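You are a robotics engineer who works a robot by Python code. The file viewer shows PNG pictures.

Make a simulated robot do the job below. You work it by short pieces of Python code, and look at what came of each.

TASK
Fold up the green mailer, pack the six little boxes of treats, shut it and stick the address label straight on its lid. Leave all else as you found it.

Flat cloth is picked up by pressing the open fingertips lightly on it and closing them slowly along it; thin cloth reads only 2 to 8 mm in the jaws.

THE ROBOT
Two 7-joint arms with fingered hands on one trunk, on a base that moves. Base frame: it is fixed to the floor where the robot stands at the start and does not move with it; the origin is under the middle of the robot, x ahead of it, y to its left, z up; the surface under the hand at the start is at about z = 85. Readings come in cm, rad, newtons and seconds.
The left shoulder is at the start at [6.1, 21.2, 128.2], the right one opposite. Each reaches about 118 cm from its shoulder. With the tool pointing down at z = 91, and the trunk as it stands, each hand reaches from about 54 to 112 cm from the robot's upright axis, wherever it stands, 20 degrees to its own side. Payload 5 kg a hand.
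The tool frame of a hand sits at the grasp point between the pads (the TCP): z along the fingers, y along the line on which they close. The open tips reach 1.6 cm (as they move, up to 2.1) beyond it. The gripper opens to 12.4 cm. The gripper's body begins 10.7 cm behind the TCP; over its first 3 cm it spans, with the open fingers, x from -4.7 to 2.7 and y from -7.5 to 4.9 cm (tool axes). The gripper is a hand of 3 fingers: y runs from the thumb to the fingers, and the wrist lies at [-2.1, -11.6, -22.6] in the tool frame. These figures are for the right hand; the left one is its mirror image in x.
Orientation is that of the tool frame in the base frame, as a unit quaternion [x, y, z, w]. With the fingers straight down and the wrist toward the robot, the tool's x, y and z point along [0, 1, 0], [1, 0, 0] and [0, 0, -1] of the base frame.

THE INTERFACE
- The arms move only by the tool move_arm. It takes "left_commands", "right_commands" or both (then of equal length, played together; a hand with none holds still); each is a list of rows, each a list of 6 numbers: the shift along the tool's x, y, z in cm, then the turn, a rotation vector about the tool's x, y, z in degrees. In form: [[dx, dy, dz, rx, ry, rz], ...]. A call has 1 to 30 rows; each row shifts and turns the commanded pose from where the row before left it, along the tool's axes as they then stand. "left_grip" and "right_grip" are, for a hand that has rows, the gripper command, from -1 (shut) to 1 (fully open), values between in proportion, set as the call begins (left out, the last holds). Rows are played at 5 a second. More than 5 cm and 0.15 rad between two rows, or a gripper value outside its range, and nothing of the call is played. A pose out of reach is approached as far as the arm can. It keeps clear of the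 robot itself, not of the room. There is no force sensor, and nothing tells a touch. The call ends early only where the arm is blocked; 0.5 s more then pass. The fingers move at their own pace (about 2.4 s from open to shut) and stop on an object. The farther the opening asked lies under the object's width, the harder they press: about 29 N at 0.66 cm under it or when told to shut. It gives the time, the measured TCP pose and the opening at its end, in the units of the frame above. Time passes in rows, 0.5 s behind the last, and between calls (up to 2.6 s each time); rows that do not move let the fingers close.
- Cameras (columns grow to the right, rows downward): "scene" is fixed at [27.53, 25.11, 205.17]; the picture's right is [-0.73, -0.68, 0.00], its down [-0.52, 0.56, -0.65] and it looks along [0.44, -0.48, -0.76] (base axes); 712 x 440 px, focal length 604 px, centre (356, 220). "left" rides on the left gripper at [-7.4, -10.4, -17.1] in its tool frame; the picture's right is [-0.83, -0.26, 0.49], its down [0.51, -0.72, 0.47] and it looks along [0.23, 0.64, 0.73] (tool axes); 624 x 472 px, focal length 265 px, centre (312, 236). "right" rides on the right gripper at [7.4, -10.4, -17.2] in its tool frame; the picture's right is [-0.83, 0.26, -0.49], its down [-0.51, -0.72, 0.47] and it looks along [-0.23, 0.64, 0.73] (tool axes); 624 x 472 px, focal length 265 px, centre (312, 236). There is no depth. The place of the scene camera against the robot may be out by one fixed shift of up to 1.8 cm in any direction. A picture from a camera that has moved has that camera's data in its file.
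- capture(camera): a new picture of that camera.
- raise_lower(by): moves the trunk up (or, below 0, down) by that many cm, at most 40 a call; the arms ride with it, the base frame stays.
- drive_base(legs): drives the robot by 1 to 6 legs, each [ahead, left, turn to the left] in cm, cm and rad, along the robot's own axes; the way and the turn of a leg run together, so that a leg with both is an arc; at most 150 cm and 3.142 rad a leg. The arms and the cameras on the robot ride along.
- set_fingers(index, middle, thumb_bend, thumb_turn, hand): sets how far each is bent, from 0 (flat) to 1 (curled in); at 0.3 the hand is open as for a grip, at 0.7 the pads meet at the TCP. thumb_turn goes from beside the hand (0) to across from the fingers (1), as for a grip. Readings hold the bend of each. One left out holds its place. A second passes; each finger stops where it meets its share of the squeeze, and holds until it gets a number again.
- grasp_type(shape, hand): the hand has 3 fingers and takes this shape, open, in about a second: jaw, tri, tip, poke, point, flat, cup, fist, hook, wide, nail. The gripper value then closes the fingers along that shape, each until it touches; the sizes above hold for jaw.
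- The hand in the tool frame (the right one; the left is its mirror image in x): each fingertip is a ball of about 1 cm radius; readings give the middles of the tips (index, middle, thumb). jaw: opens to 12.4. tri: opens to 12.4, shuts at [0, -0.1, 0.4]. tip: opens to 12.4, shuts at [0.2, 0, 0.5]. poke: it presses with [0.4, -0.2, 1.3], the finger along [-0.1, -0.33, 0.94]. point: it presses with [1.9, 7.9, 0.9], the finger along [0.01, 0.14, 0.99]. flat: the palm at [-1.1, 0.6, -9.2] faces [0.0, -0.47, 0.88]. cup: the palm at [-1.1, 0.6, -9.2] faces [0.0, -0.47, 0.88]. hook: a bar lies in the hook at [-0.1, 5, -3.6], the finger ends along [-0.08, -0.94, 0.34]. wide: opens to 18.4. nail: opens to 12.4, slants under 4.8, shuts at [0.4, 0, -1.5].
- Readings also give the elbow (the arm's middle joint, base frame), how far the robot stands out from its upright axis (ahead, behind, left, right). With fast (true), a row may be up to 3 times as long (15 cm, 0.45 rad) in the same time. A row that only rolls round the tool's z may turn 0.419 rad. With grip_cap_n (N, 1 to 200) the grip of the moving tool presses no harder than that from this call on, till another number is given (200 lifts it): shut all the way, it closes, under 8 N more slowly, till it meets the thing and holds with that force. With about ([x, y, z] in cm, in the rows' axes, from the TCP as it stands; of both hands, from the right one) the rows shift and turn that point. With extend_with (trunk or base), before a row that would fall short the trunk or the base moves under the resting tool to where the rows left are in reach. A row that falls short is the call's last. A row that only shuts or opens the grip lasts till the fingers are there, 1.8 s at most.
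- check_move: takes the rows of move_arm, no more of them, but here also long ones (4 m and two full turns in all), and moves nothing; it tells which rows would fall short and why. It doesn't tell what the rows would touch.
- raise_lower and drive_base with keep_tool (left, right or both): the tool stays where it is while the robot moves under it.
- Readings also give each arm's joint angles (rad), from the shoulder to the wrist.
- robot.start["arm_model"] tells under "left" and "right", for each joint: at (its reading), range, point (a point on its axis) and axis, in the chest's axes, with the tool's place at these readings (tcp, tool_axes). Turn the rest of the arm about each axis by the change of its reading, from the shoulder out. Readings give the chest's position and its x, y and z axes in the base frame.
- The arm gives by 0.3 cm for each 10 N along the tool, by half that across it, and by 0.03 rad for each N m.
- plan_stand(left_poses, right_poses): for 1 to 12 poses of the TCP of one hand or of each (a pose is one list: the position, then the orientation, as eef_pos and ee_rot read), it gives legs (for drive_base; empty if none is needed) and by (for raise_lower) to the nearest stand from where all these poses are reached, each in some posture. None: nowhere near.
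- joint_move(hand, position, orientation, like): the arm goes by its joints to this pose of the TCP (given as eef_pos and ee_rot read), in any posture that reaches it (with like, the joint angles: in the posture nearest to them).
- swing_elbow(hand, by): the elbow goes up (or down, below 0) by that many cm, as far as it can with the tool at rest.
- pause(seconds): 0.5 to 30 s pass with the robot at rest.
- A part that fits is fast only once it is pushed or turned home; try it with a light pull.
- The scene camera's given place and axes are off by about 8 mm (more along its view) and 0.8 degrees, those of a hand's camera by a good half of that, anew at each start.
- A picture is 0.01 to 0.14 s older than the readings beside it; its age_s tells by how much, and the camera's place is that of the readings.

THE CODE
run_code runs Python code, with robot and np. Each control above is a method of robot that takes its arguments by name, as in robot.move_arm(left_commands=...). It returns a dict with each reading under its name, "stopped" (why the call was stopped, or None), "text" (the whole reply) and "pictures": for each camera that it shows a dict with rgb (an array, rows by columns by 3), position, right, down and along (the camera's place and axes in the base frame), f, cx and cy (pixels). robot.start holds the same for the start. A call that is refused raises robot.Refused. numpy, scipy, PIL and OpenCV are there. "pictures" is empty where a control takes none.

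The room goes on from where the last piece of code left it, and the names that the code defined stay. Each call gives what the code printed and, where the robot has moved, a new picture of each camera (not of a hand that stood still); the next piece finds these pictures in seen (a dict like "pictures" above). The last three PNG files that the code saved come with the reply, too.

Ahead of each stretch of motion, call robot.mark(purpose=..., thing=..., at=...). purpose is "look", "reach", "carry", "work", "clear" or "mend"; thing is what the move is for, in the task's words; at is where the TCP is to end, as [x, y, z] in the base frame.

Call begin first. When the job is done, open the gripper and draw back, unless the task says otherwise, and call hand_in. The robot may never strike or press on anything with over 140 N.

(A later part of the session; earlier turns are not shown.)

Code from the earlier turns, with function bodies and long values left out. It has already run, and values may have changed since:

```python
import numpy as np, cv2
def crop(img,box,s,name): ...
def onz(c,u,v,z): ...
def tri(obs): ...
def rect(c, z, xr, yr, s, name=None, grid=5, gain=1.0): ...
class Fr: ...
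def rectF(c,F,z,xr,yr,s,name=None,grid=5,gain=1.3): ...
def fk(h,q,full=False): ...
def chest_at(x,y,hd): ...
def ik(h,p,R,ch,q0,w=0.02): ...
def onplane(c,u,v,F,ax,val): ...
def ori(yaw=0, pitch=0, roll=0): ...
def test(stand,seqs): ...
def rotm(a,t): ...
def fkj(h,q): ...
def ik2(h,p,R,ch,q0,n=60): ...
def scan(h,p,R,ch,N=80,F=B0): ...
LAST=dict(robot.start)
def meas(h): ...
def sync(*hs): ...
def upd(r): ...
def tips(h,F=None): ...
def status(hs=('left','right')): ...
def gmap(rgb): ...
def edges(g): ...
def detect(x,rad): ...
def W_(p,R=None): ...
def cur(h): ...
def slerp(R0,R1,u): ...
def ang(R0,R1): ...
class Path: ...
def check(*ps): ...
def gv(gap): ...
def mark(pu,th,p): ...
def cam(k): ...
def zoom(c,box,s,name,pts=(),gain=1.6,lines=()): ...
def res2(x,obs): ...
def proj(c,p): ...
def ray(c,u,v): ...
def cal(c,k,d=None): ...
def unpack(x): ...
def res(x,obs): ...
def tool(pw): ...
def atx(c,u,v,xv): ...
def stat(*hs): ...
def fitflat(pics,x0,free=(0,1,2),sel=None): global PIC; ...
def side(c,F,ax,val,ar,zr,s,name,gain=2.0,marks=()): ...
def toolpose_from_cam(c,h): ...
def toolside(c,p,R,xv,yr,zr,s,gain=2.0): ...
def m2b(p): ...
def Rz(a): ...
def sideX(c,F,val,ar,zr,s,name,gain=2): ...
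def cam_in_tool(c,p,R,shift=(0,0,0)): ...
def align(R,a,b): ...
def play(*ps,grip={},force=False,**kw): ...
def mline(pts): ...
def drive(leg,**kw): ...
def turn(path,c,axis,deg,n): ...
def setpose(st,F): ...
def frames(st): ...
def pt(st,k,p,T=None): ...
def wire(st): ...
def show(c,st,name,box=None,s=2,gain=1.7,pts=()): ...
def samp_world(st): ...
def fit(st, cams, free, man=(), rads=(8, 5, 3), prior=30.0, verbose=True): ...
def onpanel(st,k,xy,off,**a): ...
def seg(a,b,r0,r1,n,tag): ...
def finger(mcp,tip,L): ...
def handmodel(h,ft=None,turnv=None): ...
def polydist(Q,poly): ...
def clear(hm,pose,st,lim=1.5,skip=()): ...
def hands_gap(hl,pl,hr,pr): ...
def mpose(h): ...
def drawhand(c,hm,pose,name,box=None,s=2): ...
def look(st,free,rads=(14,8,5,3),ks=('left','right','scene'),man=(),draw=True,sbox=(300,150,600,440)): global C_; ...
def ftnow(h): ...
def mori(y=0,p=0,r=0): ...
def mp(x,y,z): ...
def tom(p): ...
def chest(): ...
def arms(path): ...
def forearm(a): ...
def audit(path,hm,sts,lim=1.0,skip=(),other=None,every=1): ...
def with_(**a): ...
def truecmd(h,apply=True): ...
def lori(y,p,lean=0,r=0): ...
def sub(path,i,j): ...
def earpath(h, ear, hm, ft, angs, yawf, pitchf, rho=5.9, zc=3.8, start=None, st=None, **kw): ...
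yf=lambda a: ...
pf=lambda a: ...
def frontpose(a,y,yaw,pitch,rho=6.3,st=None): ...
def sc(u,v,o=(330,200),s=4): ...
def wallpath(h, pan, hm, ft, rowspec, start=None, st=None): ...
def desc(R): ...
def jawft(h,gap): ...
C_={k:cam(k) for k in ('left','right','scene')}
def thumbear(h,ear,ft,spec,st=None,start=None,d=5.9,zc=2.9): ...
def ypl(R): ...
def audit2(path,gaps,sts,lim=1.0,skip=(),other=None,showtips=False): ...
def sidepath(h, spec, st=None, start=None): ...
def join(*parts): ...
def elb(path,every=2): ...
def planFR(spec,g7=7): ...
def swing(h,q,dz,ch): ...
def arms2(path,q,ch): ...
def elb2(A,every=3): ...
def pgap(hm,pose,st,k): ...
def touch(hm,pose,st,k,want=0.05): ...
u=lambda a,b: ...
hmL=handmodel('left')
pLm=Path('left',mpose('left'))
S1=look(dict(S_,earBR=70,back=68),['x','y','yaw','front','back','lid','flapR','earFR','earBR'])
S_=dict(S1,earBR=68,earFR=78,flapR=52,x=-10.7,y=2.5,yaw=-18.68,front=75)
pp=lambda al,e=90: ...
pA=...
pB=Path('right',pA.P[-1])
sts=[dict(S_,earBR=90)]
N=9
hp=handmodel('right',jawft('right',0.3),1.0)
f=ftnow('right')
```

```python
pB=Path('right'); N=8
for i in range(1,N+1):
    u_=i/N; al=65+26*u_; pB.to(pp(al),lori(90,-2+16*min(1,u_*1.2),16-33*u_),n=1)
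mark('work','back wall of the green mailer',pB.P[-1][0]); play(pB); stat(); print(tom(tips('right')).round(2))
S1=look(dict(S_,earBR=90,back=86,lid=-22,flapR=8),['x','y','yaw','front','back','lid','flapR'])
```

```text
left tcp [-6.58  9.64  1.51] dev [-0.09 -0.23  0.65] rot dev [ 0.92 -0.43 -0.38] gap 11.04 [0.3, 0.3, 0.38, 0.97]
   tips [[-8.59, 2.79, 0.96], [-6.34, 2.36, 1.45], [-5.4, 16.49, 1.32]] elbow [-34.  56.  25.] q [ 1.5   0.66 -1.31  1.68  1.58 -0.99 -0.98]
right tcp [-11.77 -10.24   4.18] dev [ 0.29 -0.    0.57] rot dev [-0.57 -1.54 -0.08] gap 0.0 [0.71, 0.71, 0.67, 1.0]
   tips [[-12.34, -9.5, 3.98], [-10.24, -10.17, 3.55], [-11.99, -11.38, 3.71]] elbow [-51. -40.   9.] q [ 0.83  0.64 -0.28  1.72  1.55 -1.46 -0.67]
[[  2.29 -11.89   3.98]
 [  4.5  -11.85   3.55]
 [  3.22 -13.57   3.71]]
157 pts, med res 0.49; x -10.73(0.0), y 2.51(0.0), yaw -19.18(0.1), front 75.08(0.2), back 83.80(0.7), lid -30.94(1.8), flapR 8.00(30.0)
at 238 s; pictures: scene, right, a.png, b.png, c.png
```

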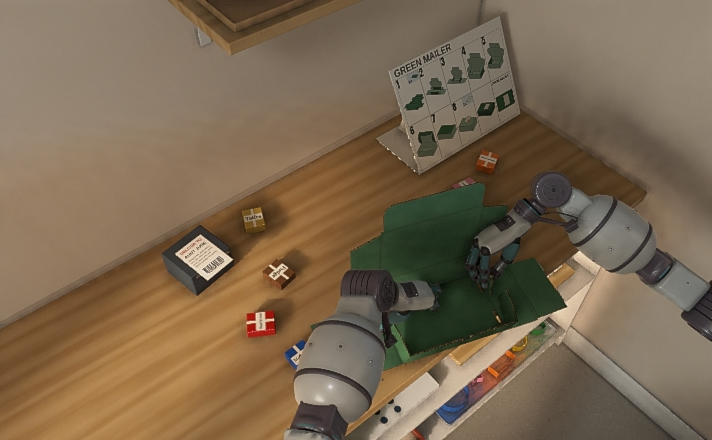

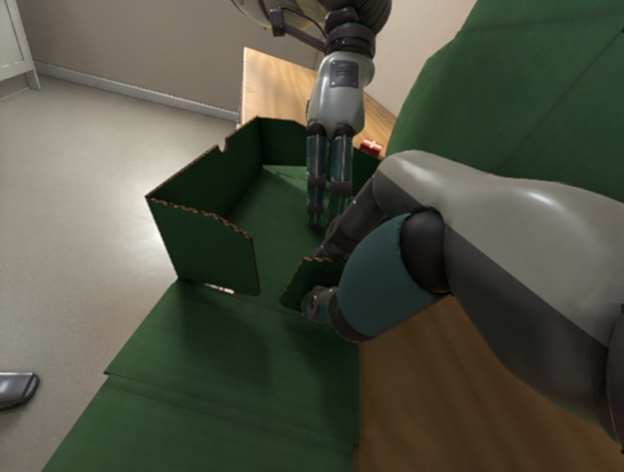

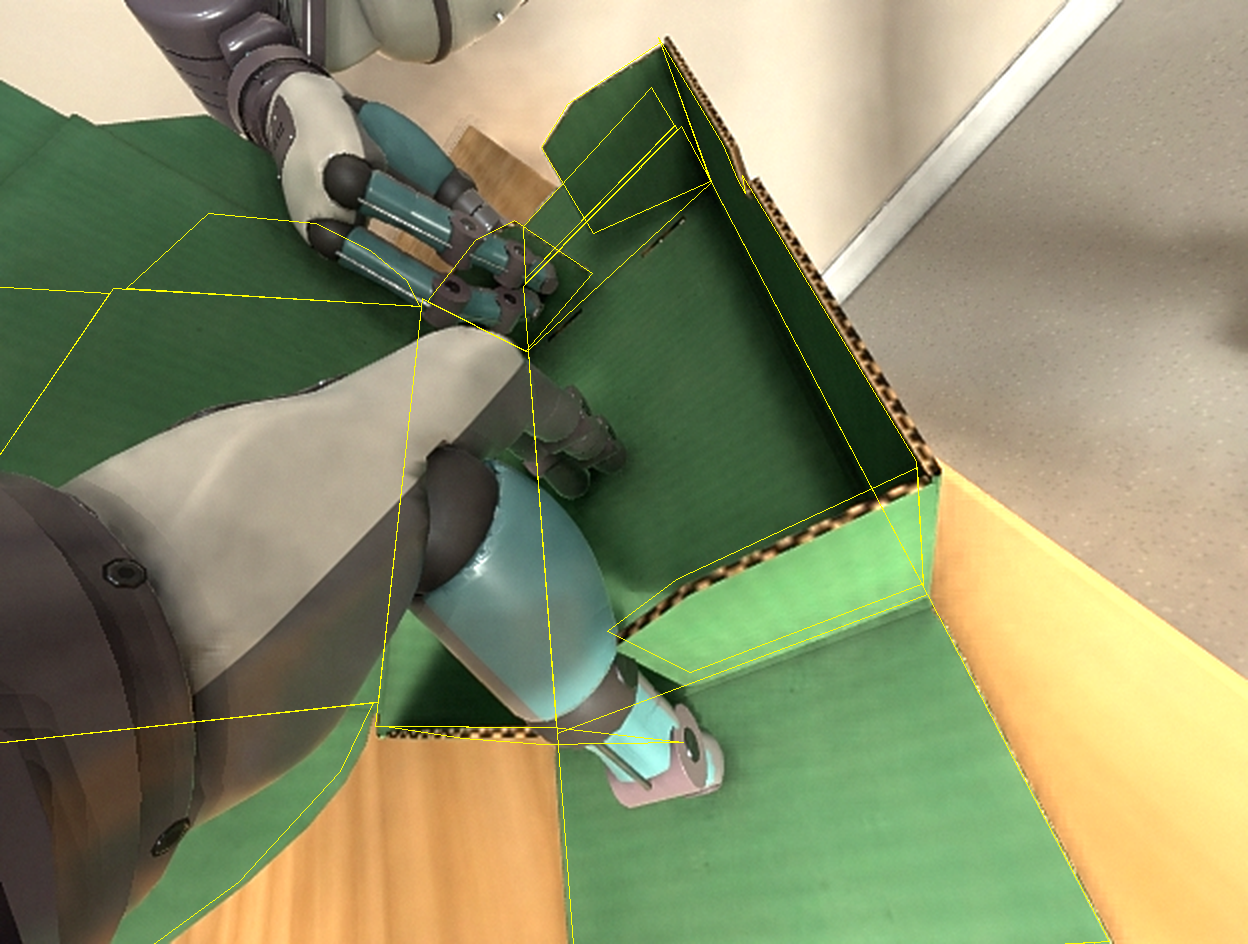

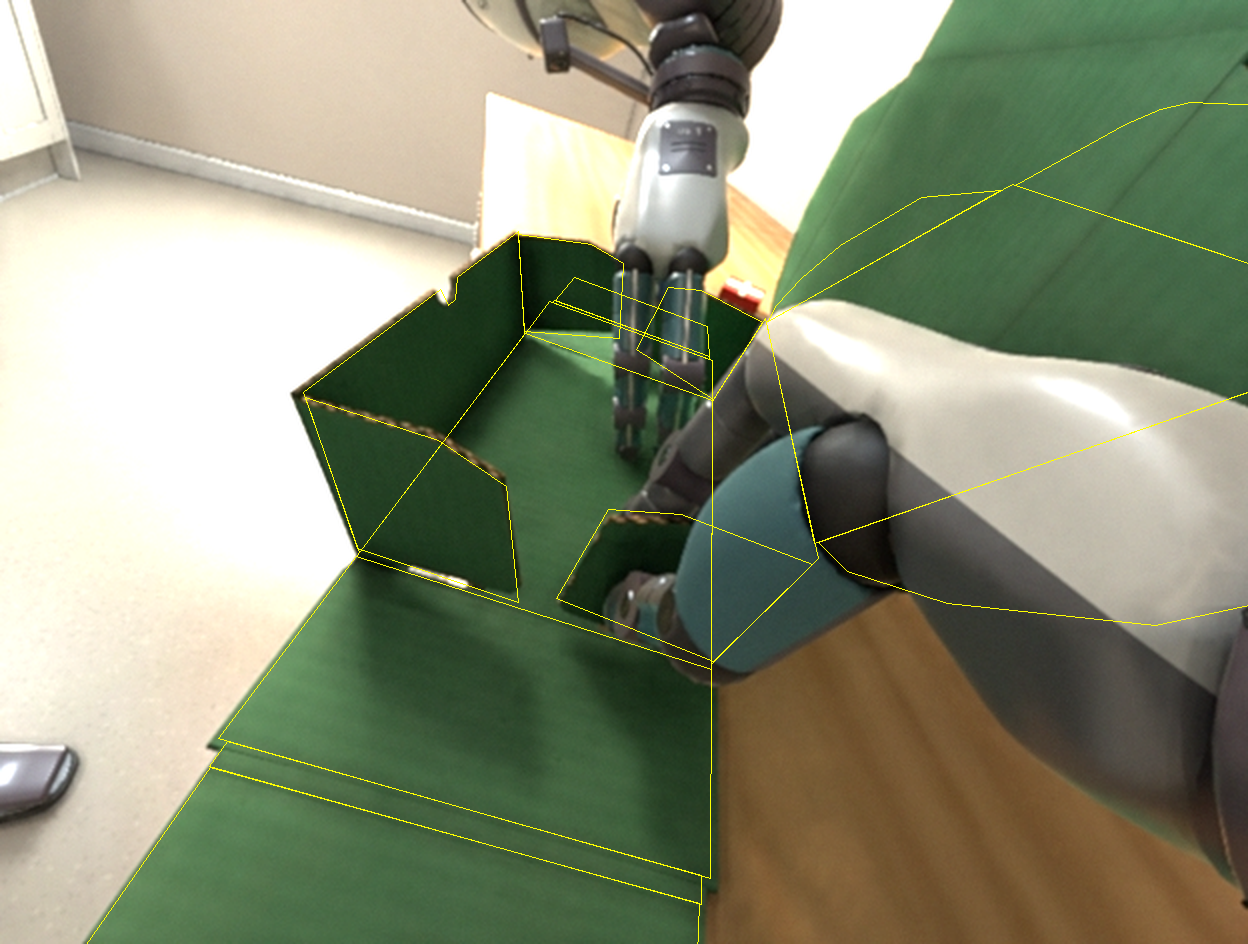

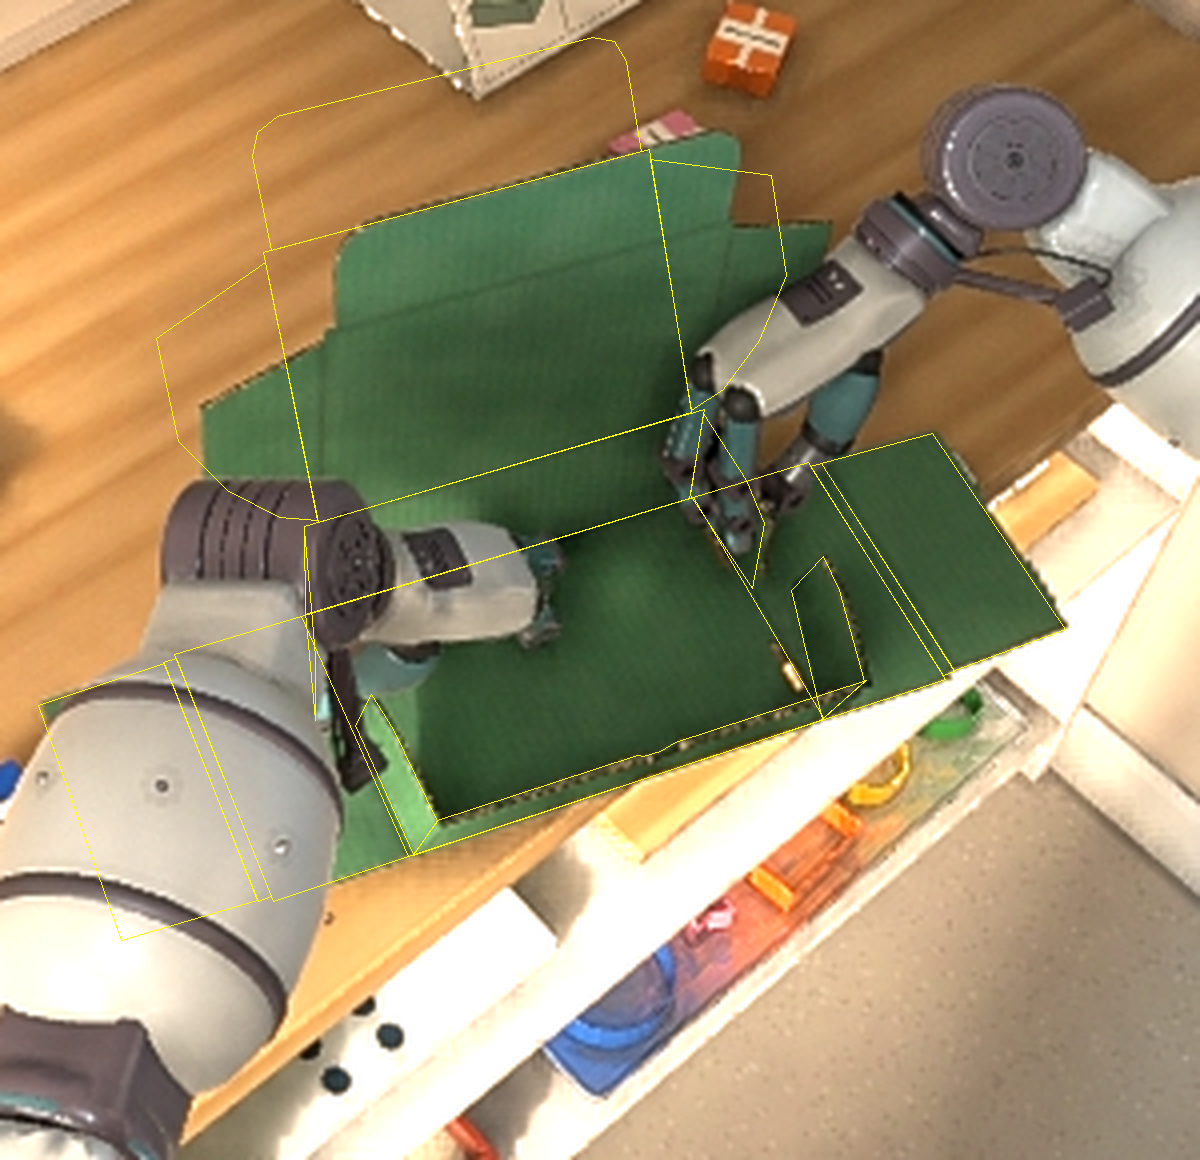

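```python
c=C_['scene']
man=[(c,'lid',(32,11.7),u(325,331)),(c,'lid',(32,-11.7),u(730,222)),(c,'flapR',(28.9,-18.55),u(831,223)),(c,'flapL',(28.9,18.55),u(202,408))]
s=dict(S1,back=88,lid=0,flapR=0)
s=fit(s,list(C_.values()),['back','lid','flapR'],man=man,rads=(0,))
s=fit(s,list(C_.values()),['x','y','yaw','front','back','lid','flapR'],man=man,rads=(8,5,3))
show(C_['left'],s,'a.png'); show(C_['right'],s,'b.png'); show(C_['scene'],s,'c.png',(300,150,600,440),4); S1=s
print(clear(handmodel('right'),mpose('right'),S1,3))
```

```text
0 pts, med res 0.54; back 86.69(5.9), lid -1.05(9.2), flapR -4.47(2.2)
213 pts, med res 0.54; x -10.74(0.0), y 2.50(0.0), yaw -19.20(0.1), front 75.10(0.2), back 86.04(0.8), lid -0.23(1.2), flapR -5.98(0.7)
flapR/palm -1.2 lid/palm -0.8 earBR/indexT -0.4 earBR/middleT -0.4 earBR/index3 -0.3 earBR/index2 -0.2 earBR/thumbT -0.1 lid/middle1 0.1
at 238 s; pictures: a.png, b.png, c.png
```

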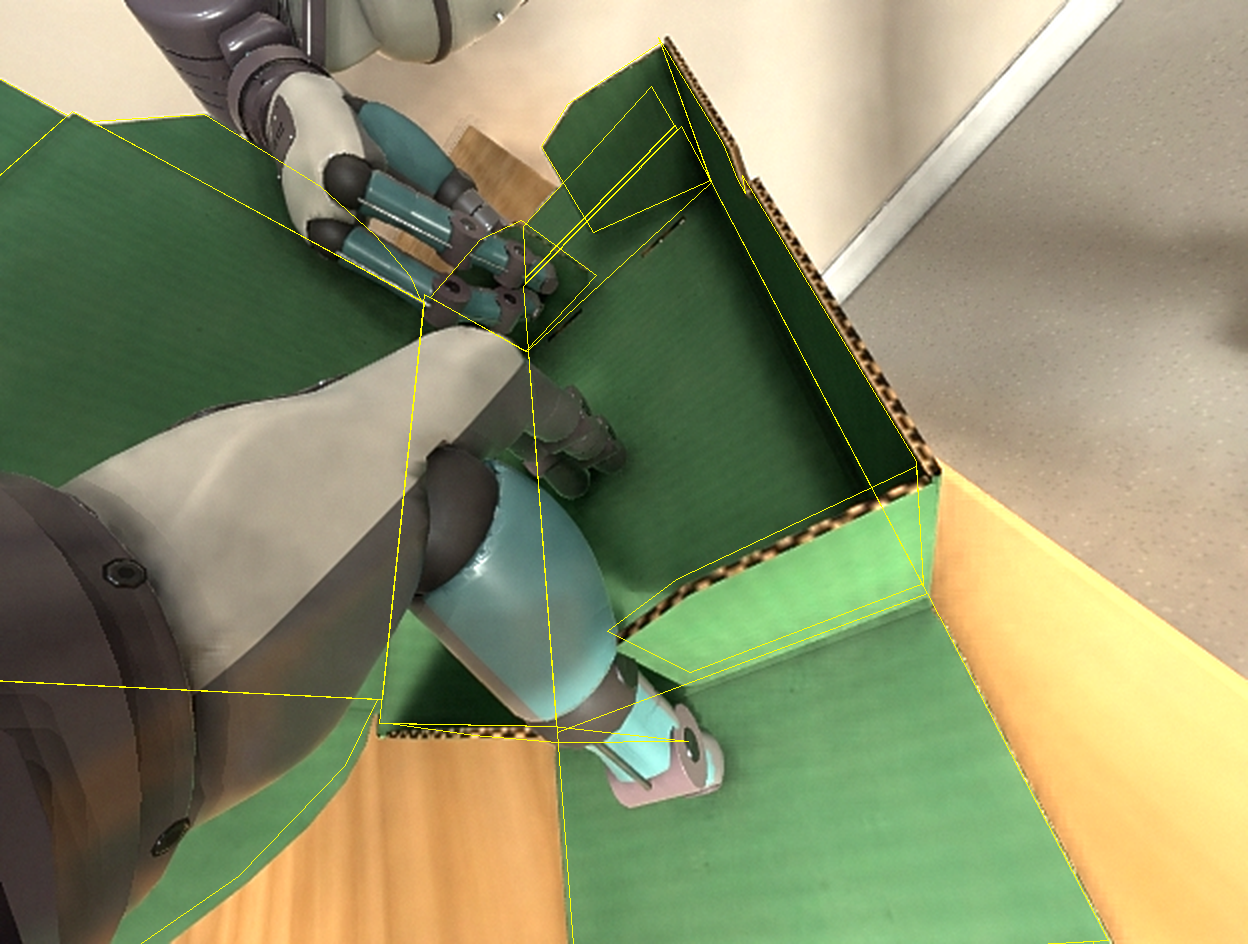

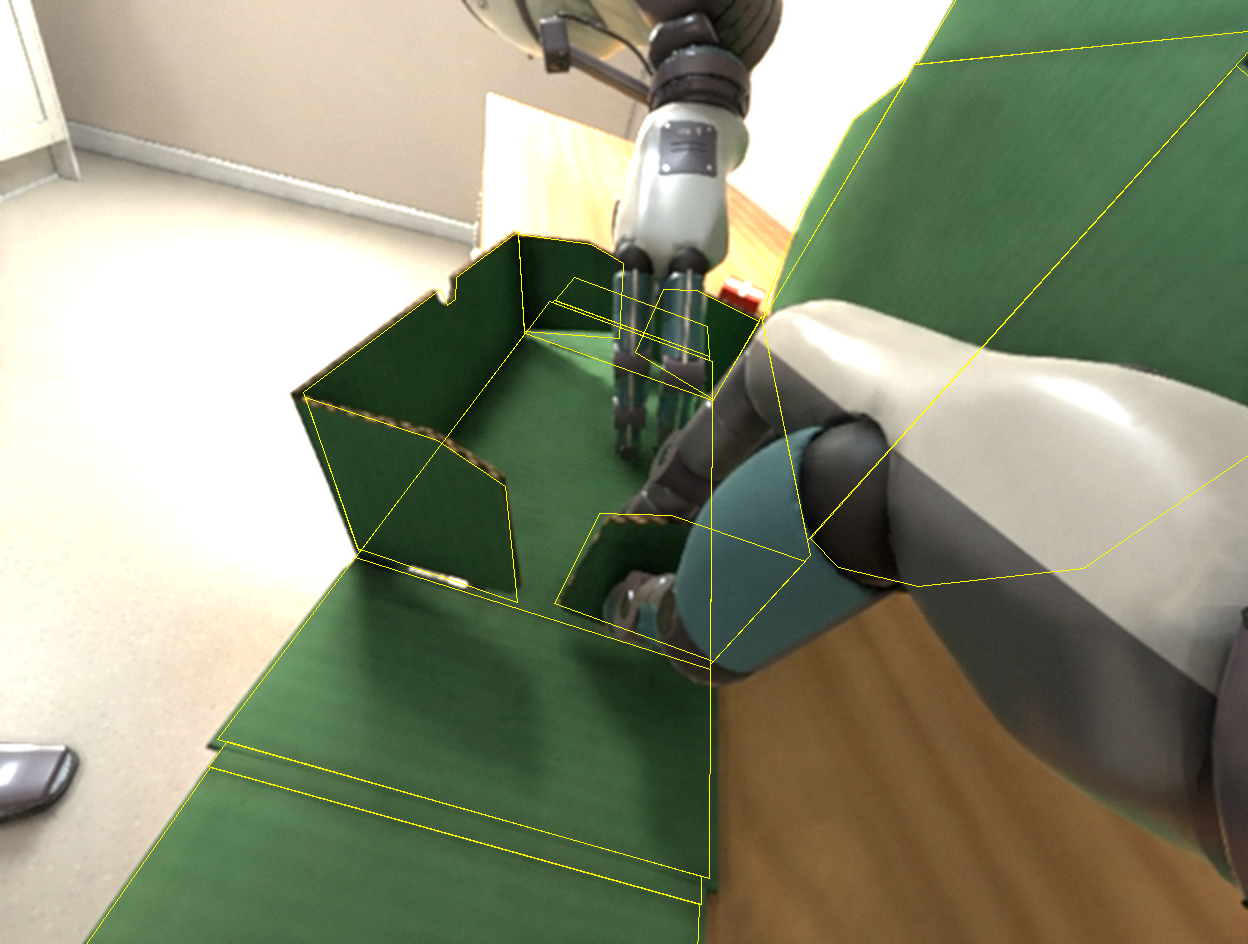

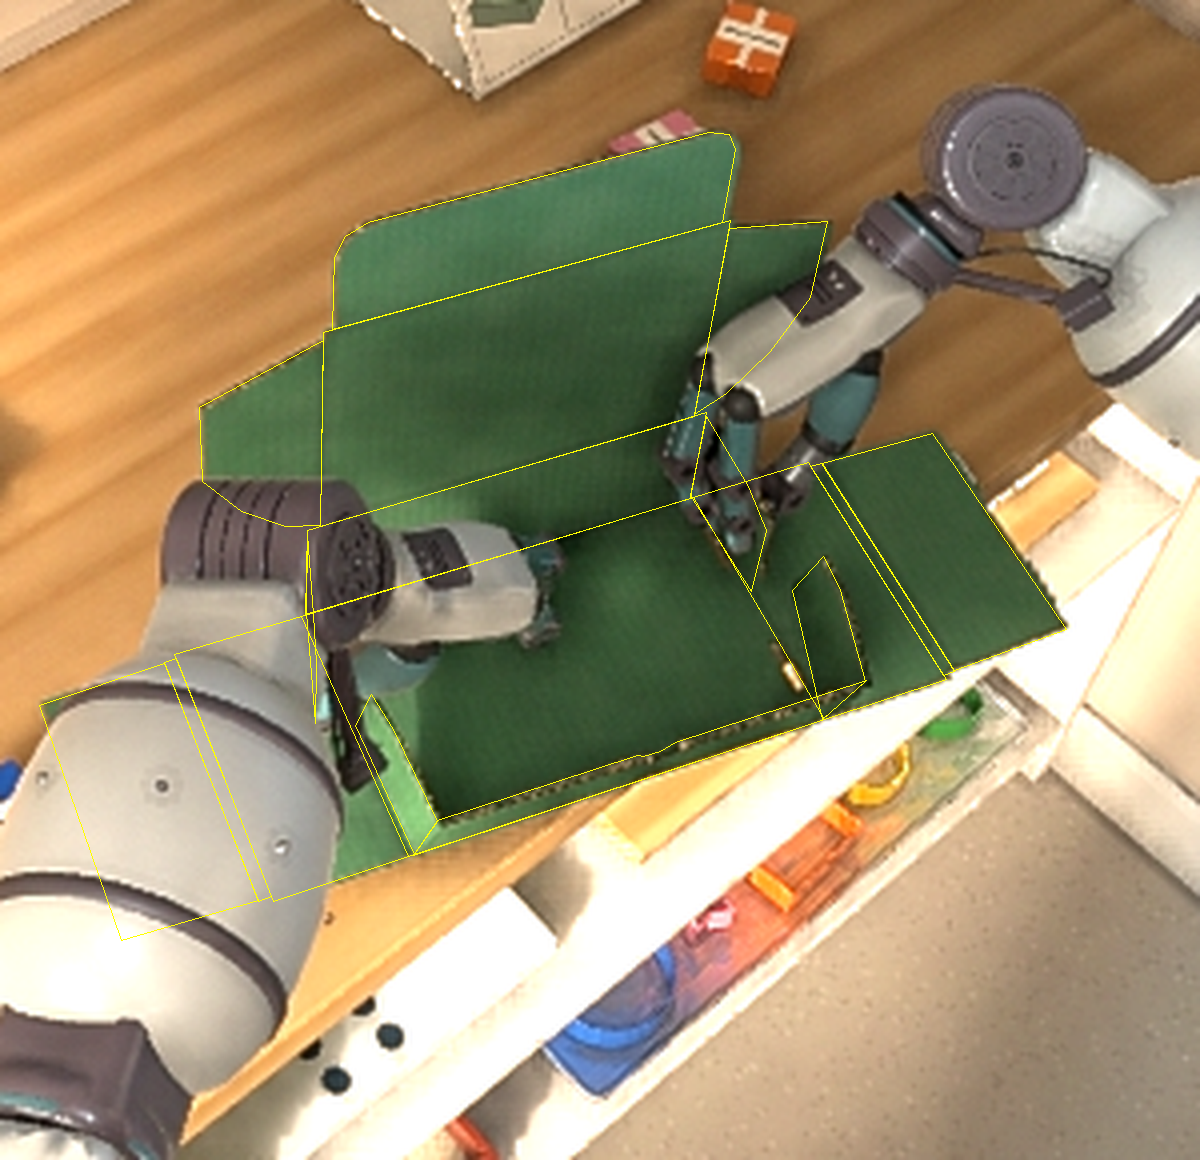

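```python
Sold=S_; pB=Path('right'); p0,R0=pB.P[0]
R1=lori(90,23,-26)
pB.to(p0+Rz(S_['yaw'])@[-0.2,0,0.1],R1,n=3).wait(2)
print(clear(handmodel('right'),pB.P[-1],dict(S1,lid=-10,flapR=-25),2))
mark('work','lid of the green mailer',pB.P[-1][0]); play(pB); stat(); print(tom(tips('right')).round(2))
S1=look(dict(S1,lid=-8,flapR=-20),['x','y','yaw','front','back','lid','flapR'])
```

```text
earBR/index2 -0.7 flapR/palm -0.7 earBR/index3 -0.5 earBR/indexT -0.5 earBR/middleT -0.4 earBR/index1 -0.3 earBR/thumbT -0.1 flapR/middle1 -0.1
left tcp [-6.39  9.71  1.7 ] dev [ 0.09 -0.17  0.84] rot dev [-0.32 -0.06 -0.52] gap 10.96 [0.35, 0.3, 0.38, 0.97]
   tips [[-8.2, 3.68, 1.14], [-6.17, 2.43, 1.79], [-5.29, 16.52, 1.3]] elbow [-34.  57.  25.] q [ 1.49  0.66 -1.3   1.68  1.6  -0.98 -0.99]
right tcp [-11.87 -10.26   4.28] dev [ 0.38 -0.09  0.57] rot dev [-1.92 -1.21  0.43] gap 0.0 [0.7, 0.71, 0.67, 1.0]
   tips [[-12.44, -9.33, 4.36], [-10.52, -10.12, 3.42], [-12.36, -11.17, 3.66]] elbow [-52. -39.   8.] q [ 0.8   0.6  -0.22  1.64  1.67 -1.46 -0.65]
[[  2.14 -11.76   4.36]
 [  4.21 -11.9    3.42]
 [  2.8  -13.48   3.66]]
207 pts, med res 0.37; x -10.86(0.0), y 2.35(0.0), yaw -19.50(0.1), front 74.49(0.2), back 82.56(0.6), lid -9.20(0.8), flapR -6.13(0.7)
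at 242 s; pictures: scene, right, a.png, b.png, c.png
```

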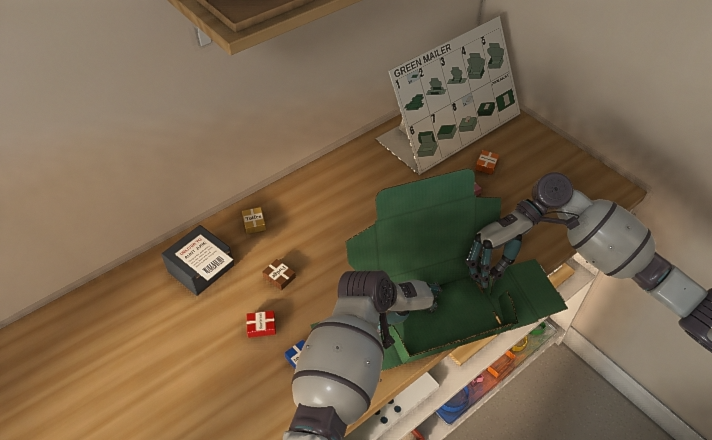

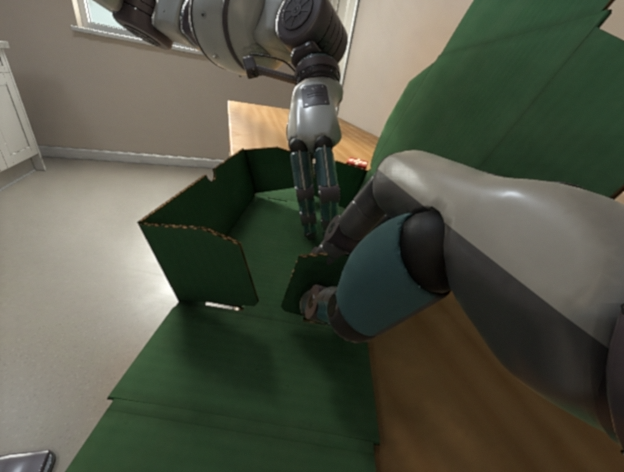

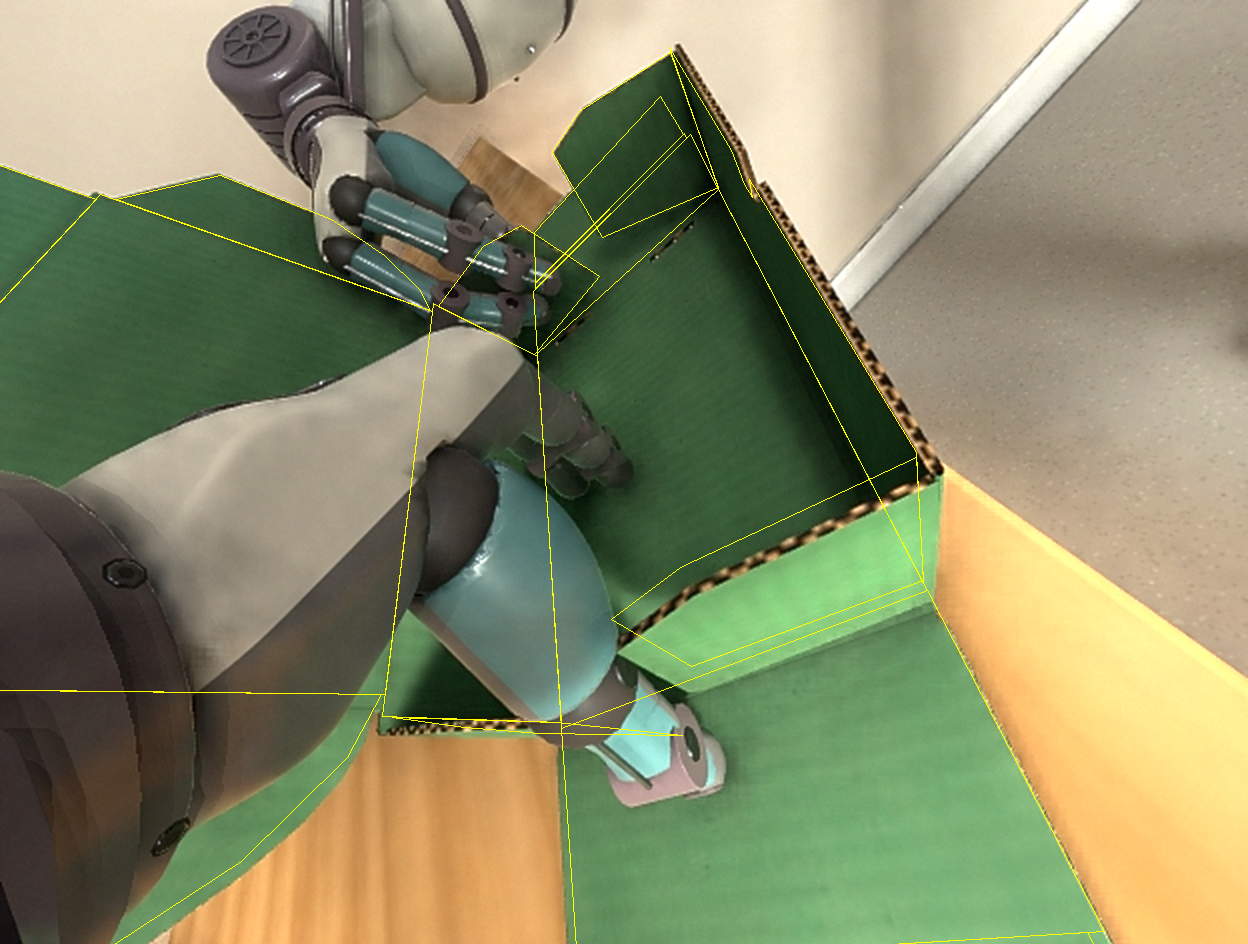

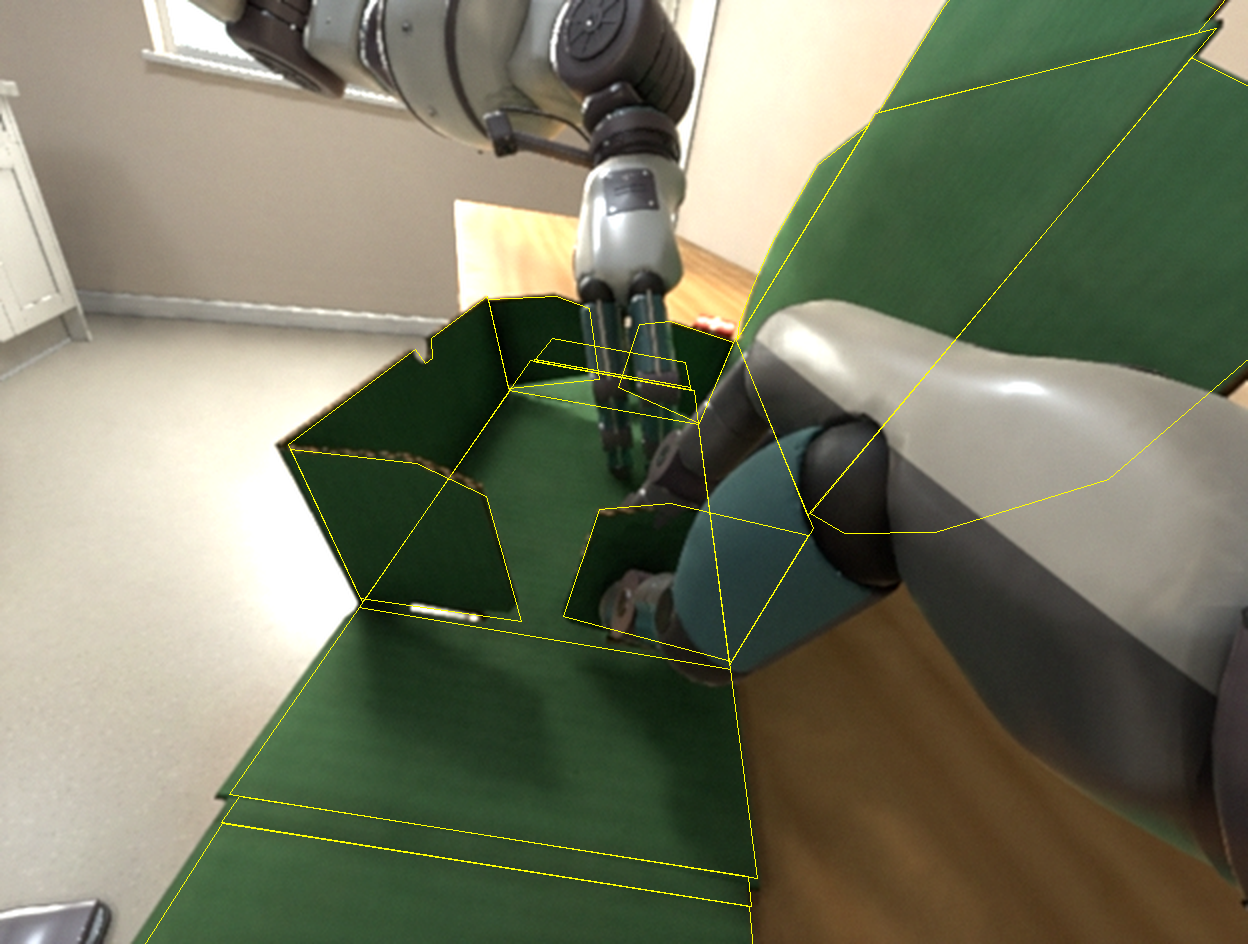

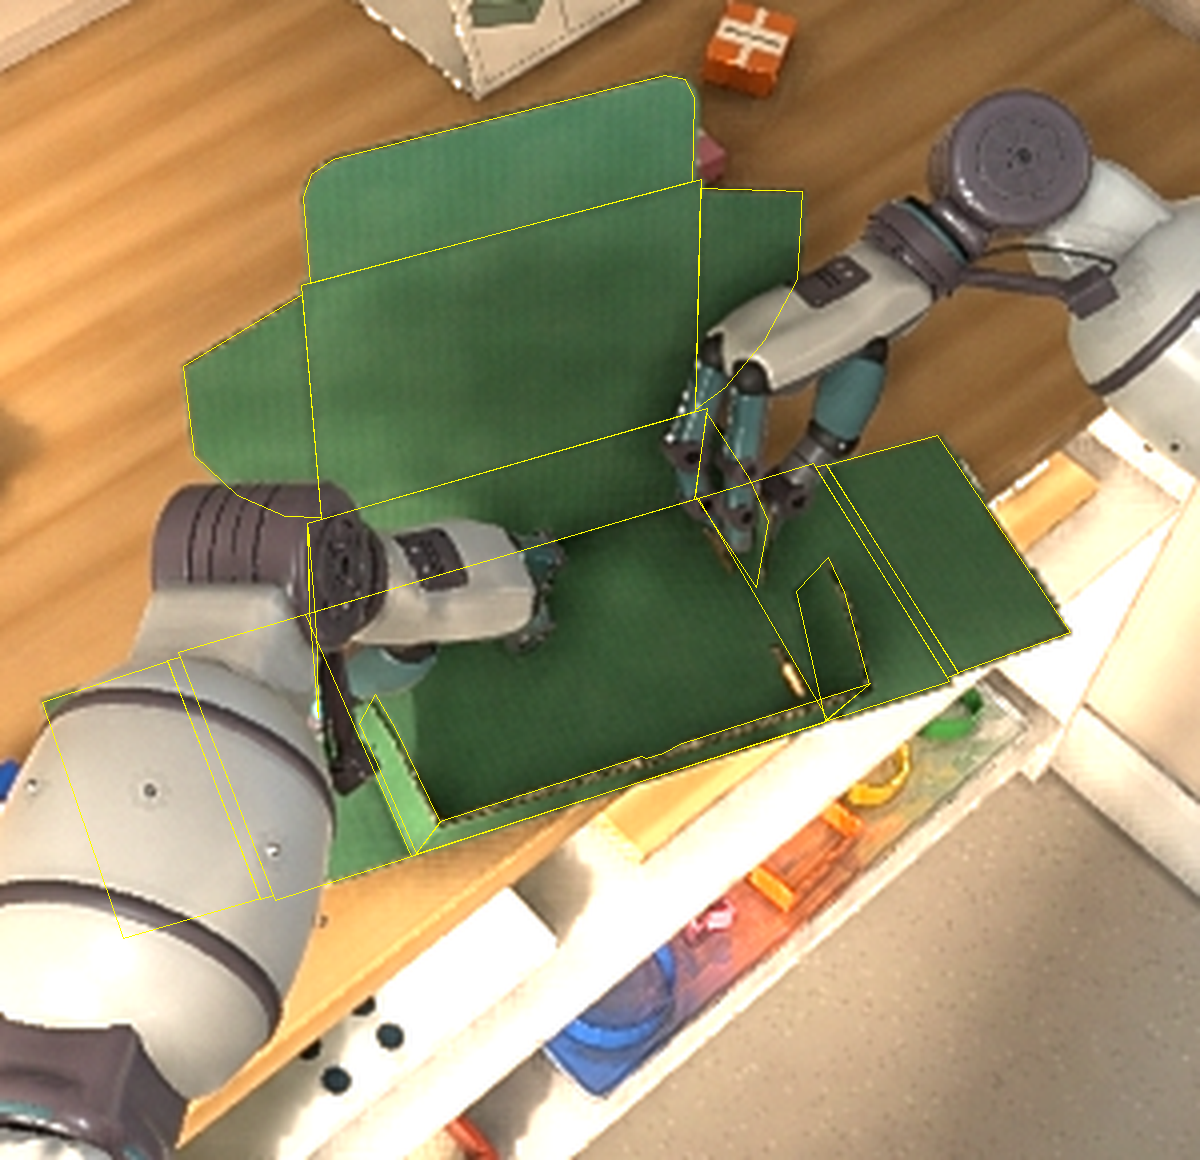

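```python
pB=Path('right'); p0,R0=pB.P[0]
pB.to(p0+Rz(S_['yaw'])@[0.1,0,0.15],lori(89,13,-3),n=4).wait(1)
mark('work','back wall of the green mailer',pB.P[-1][0]); play(pB); stat('right'); print(tom(tips('right')).round(2))
S1=look(dict(S1,back=89,lid=-6,flapR=0),['x','y','yaw','front','back','lid','flapR'])
```

```text
right tcp [-11.95 -10.05   3.88] dev [0.2  0.15 0.02] rot dev [ 0.04 -0.02 -0.02] gap 0.0 [0.71, 0.71, 0.67, 1.0]
   tips [[-12.63, -9.31, 3.58], [-10.3, -10.1, 3.4], [-12.77, -11.01, 3.34]] elbow [-54. -41.   8.] q [ 0.76  0.67 -0.27  1.86  1.42 -1.35 -0.72]
[[  1.95 -11.81   3.58]
 [  4.42 -11.81   3.4 ]
 [  2.36 -13.46   3.34]]
206 pts, med res 0.36; x -10.93(0.0), y 2.45(0.0), yaw -19.82(0.1), front 74.85(0.2), back 89.32(0.8), lid -1.10(1.2), flapR 6.68(0.9)
at 246 s; pictures: scene, right, a.png, b.png, c.png
```

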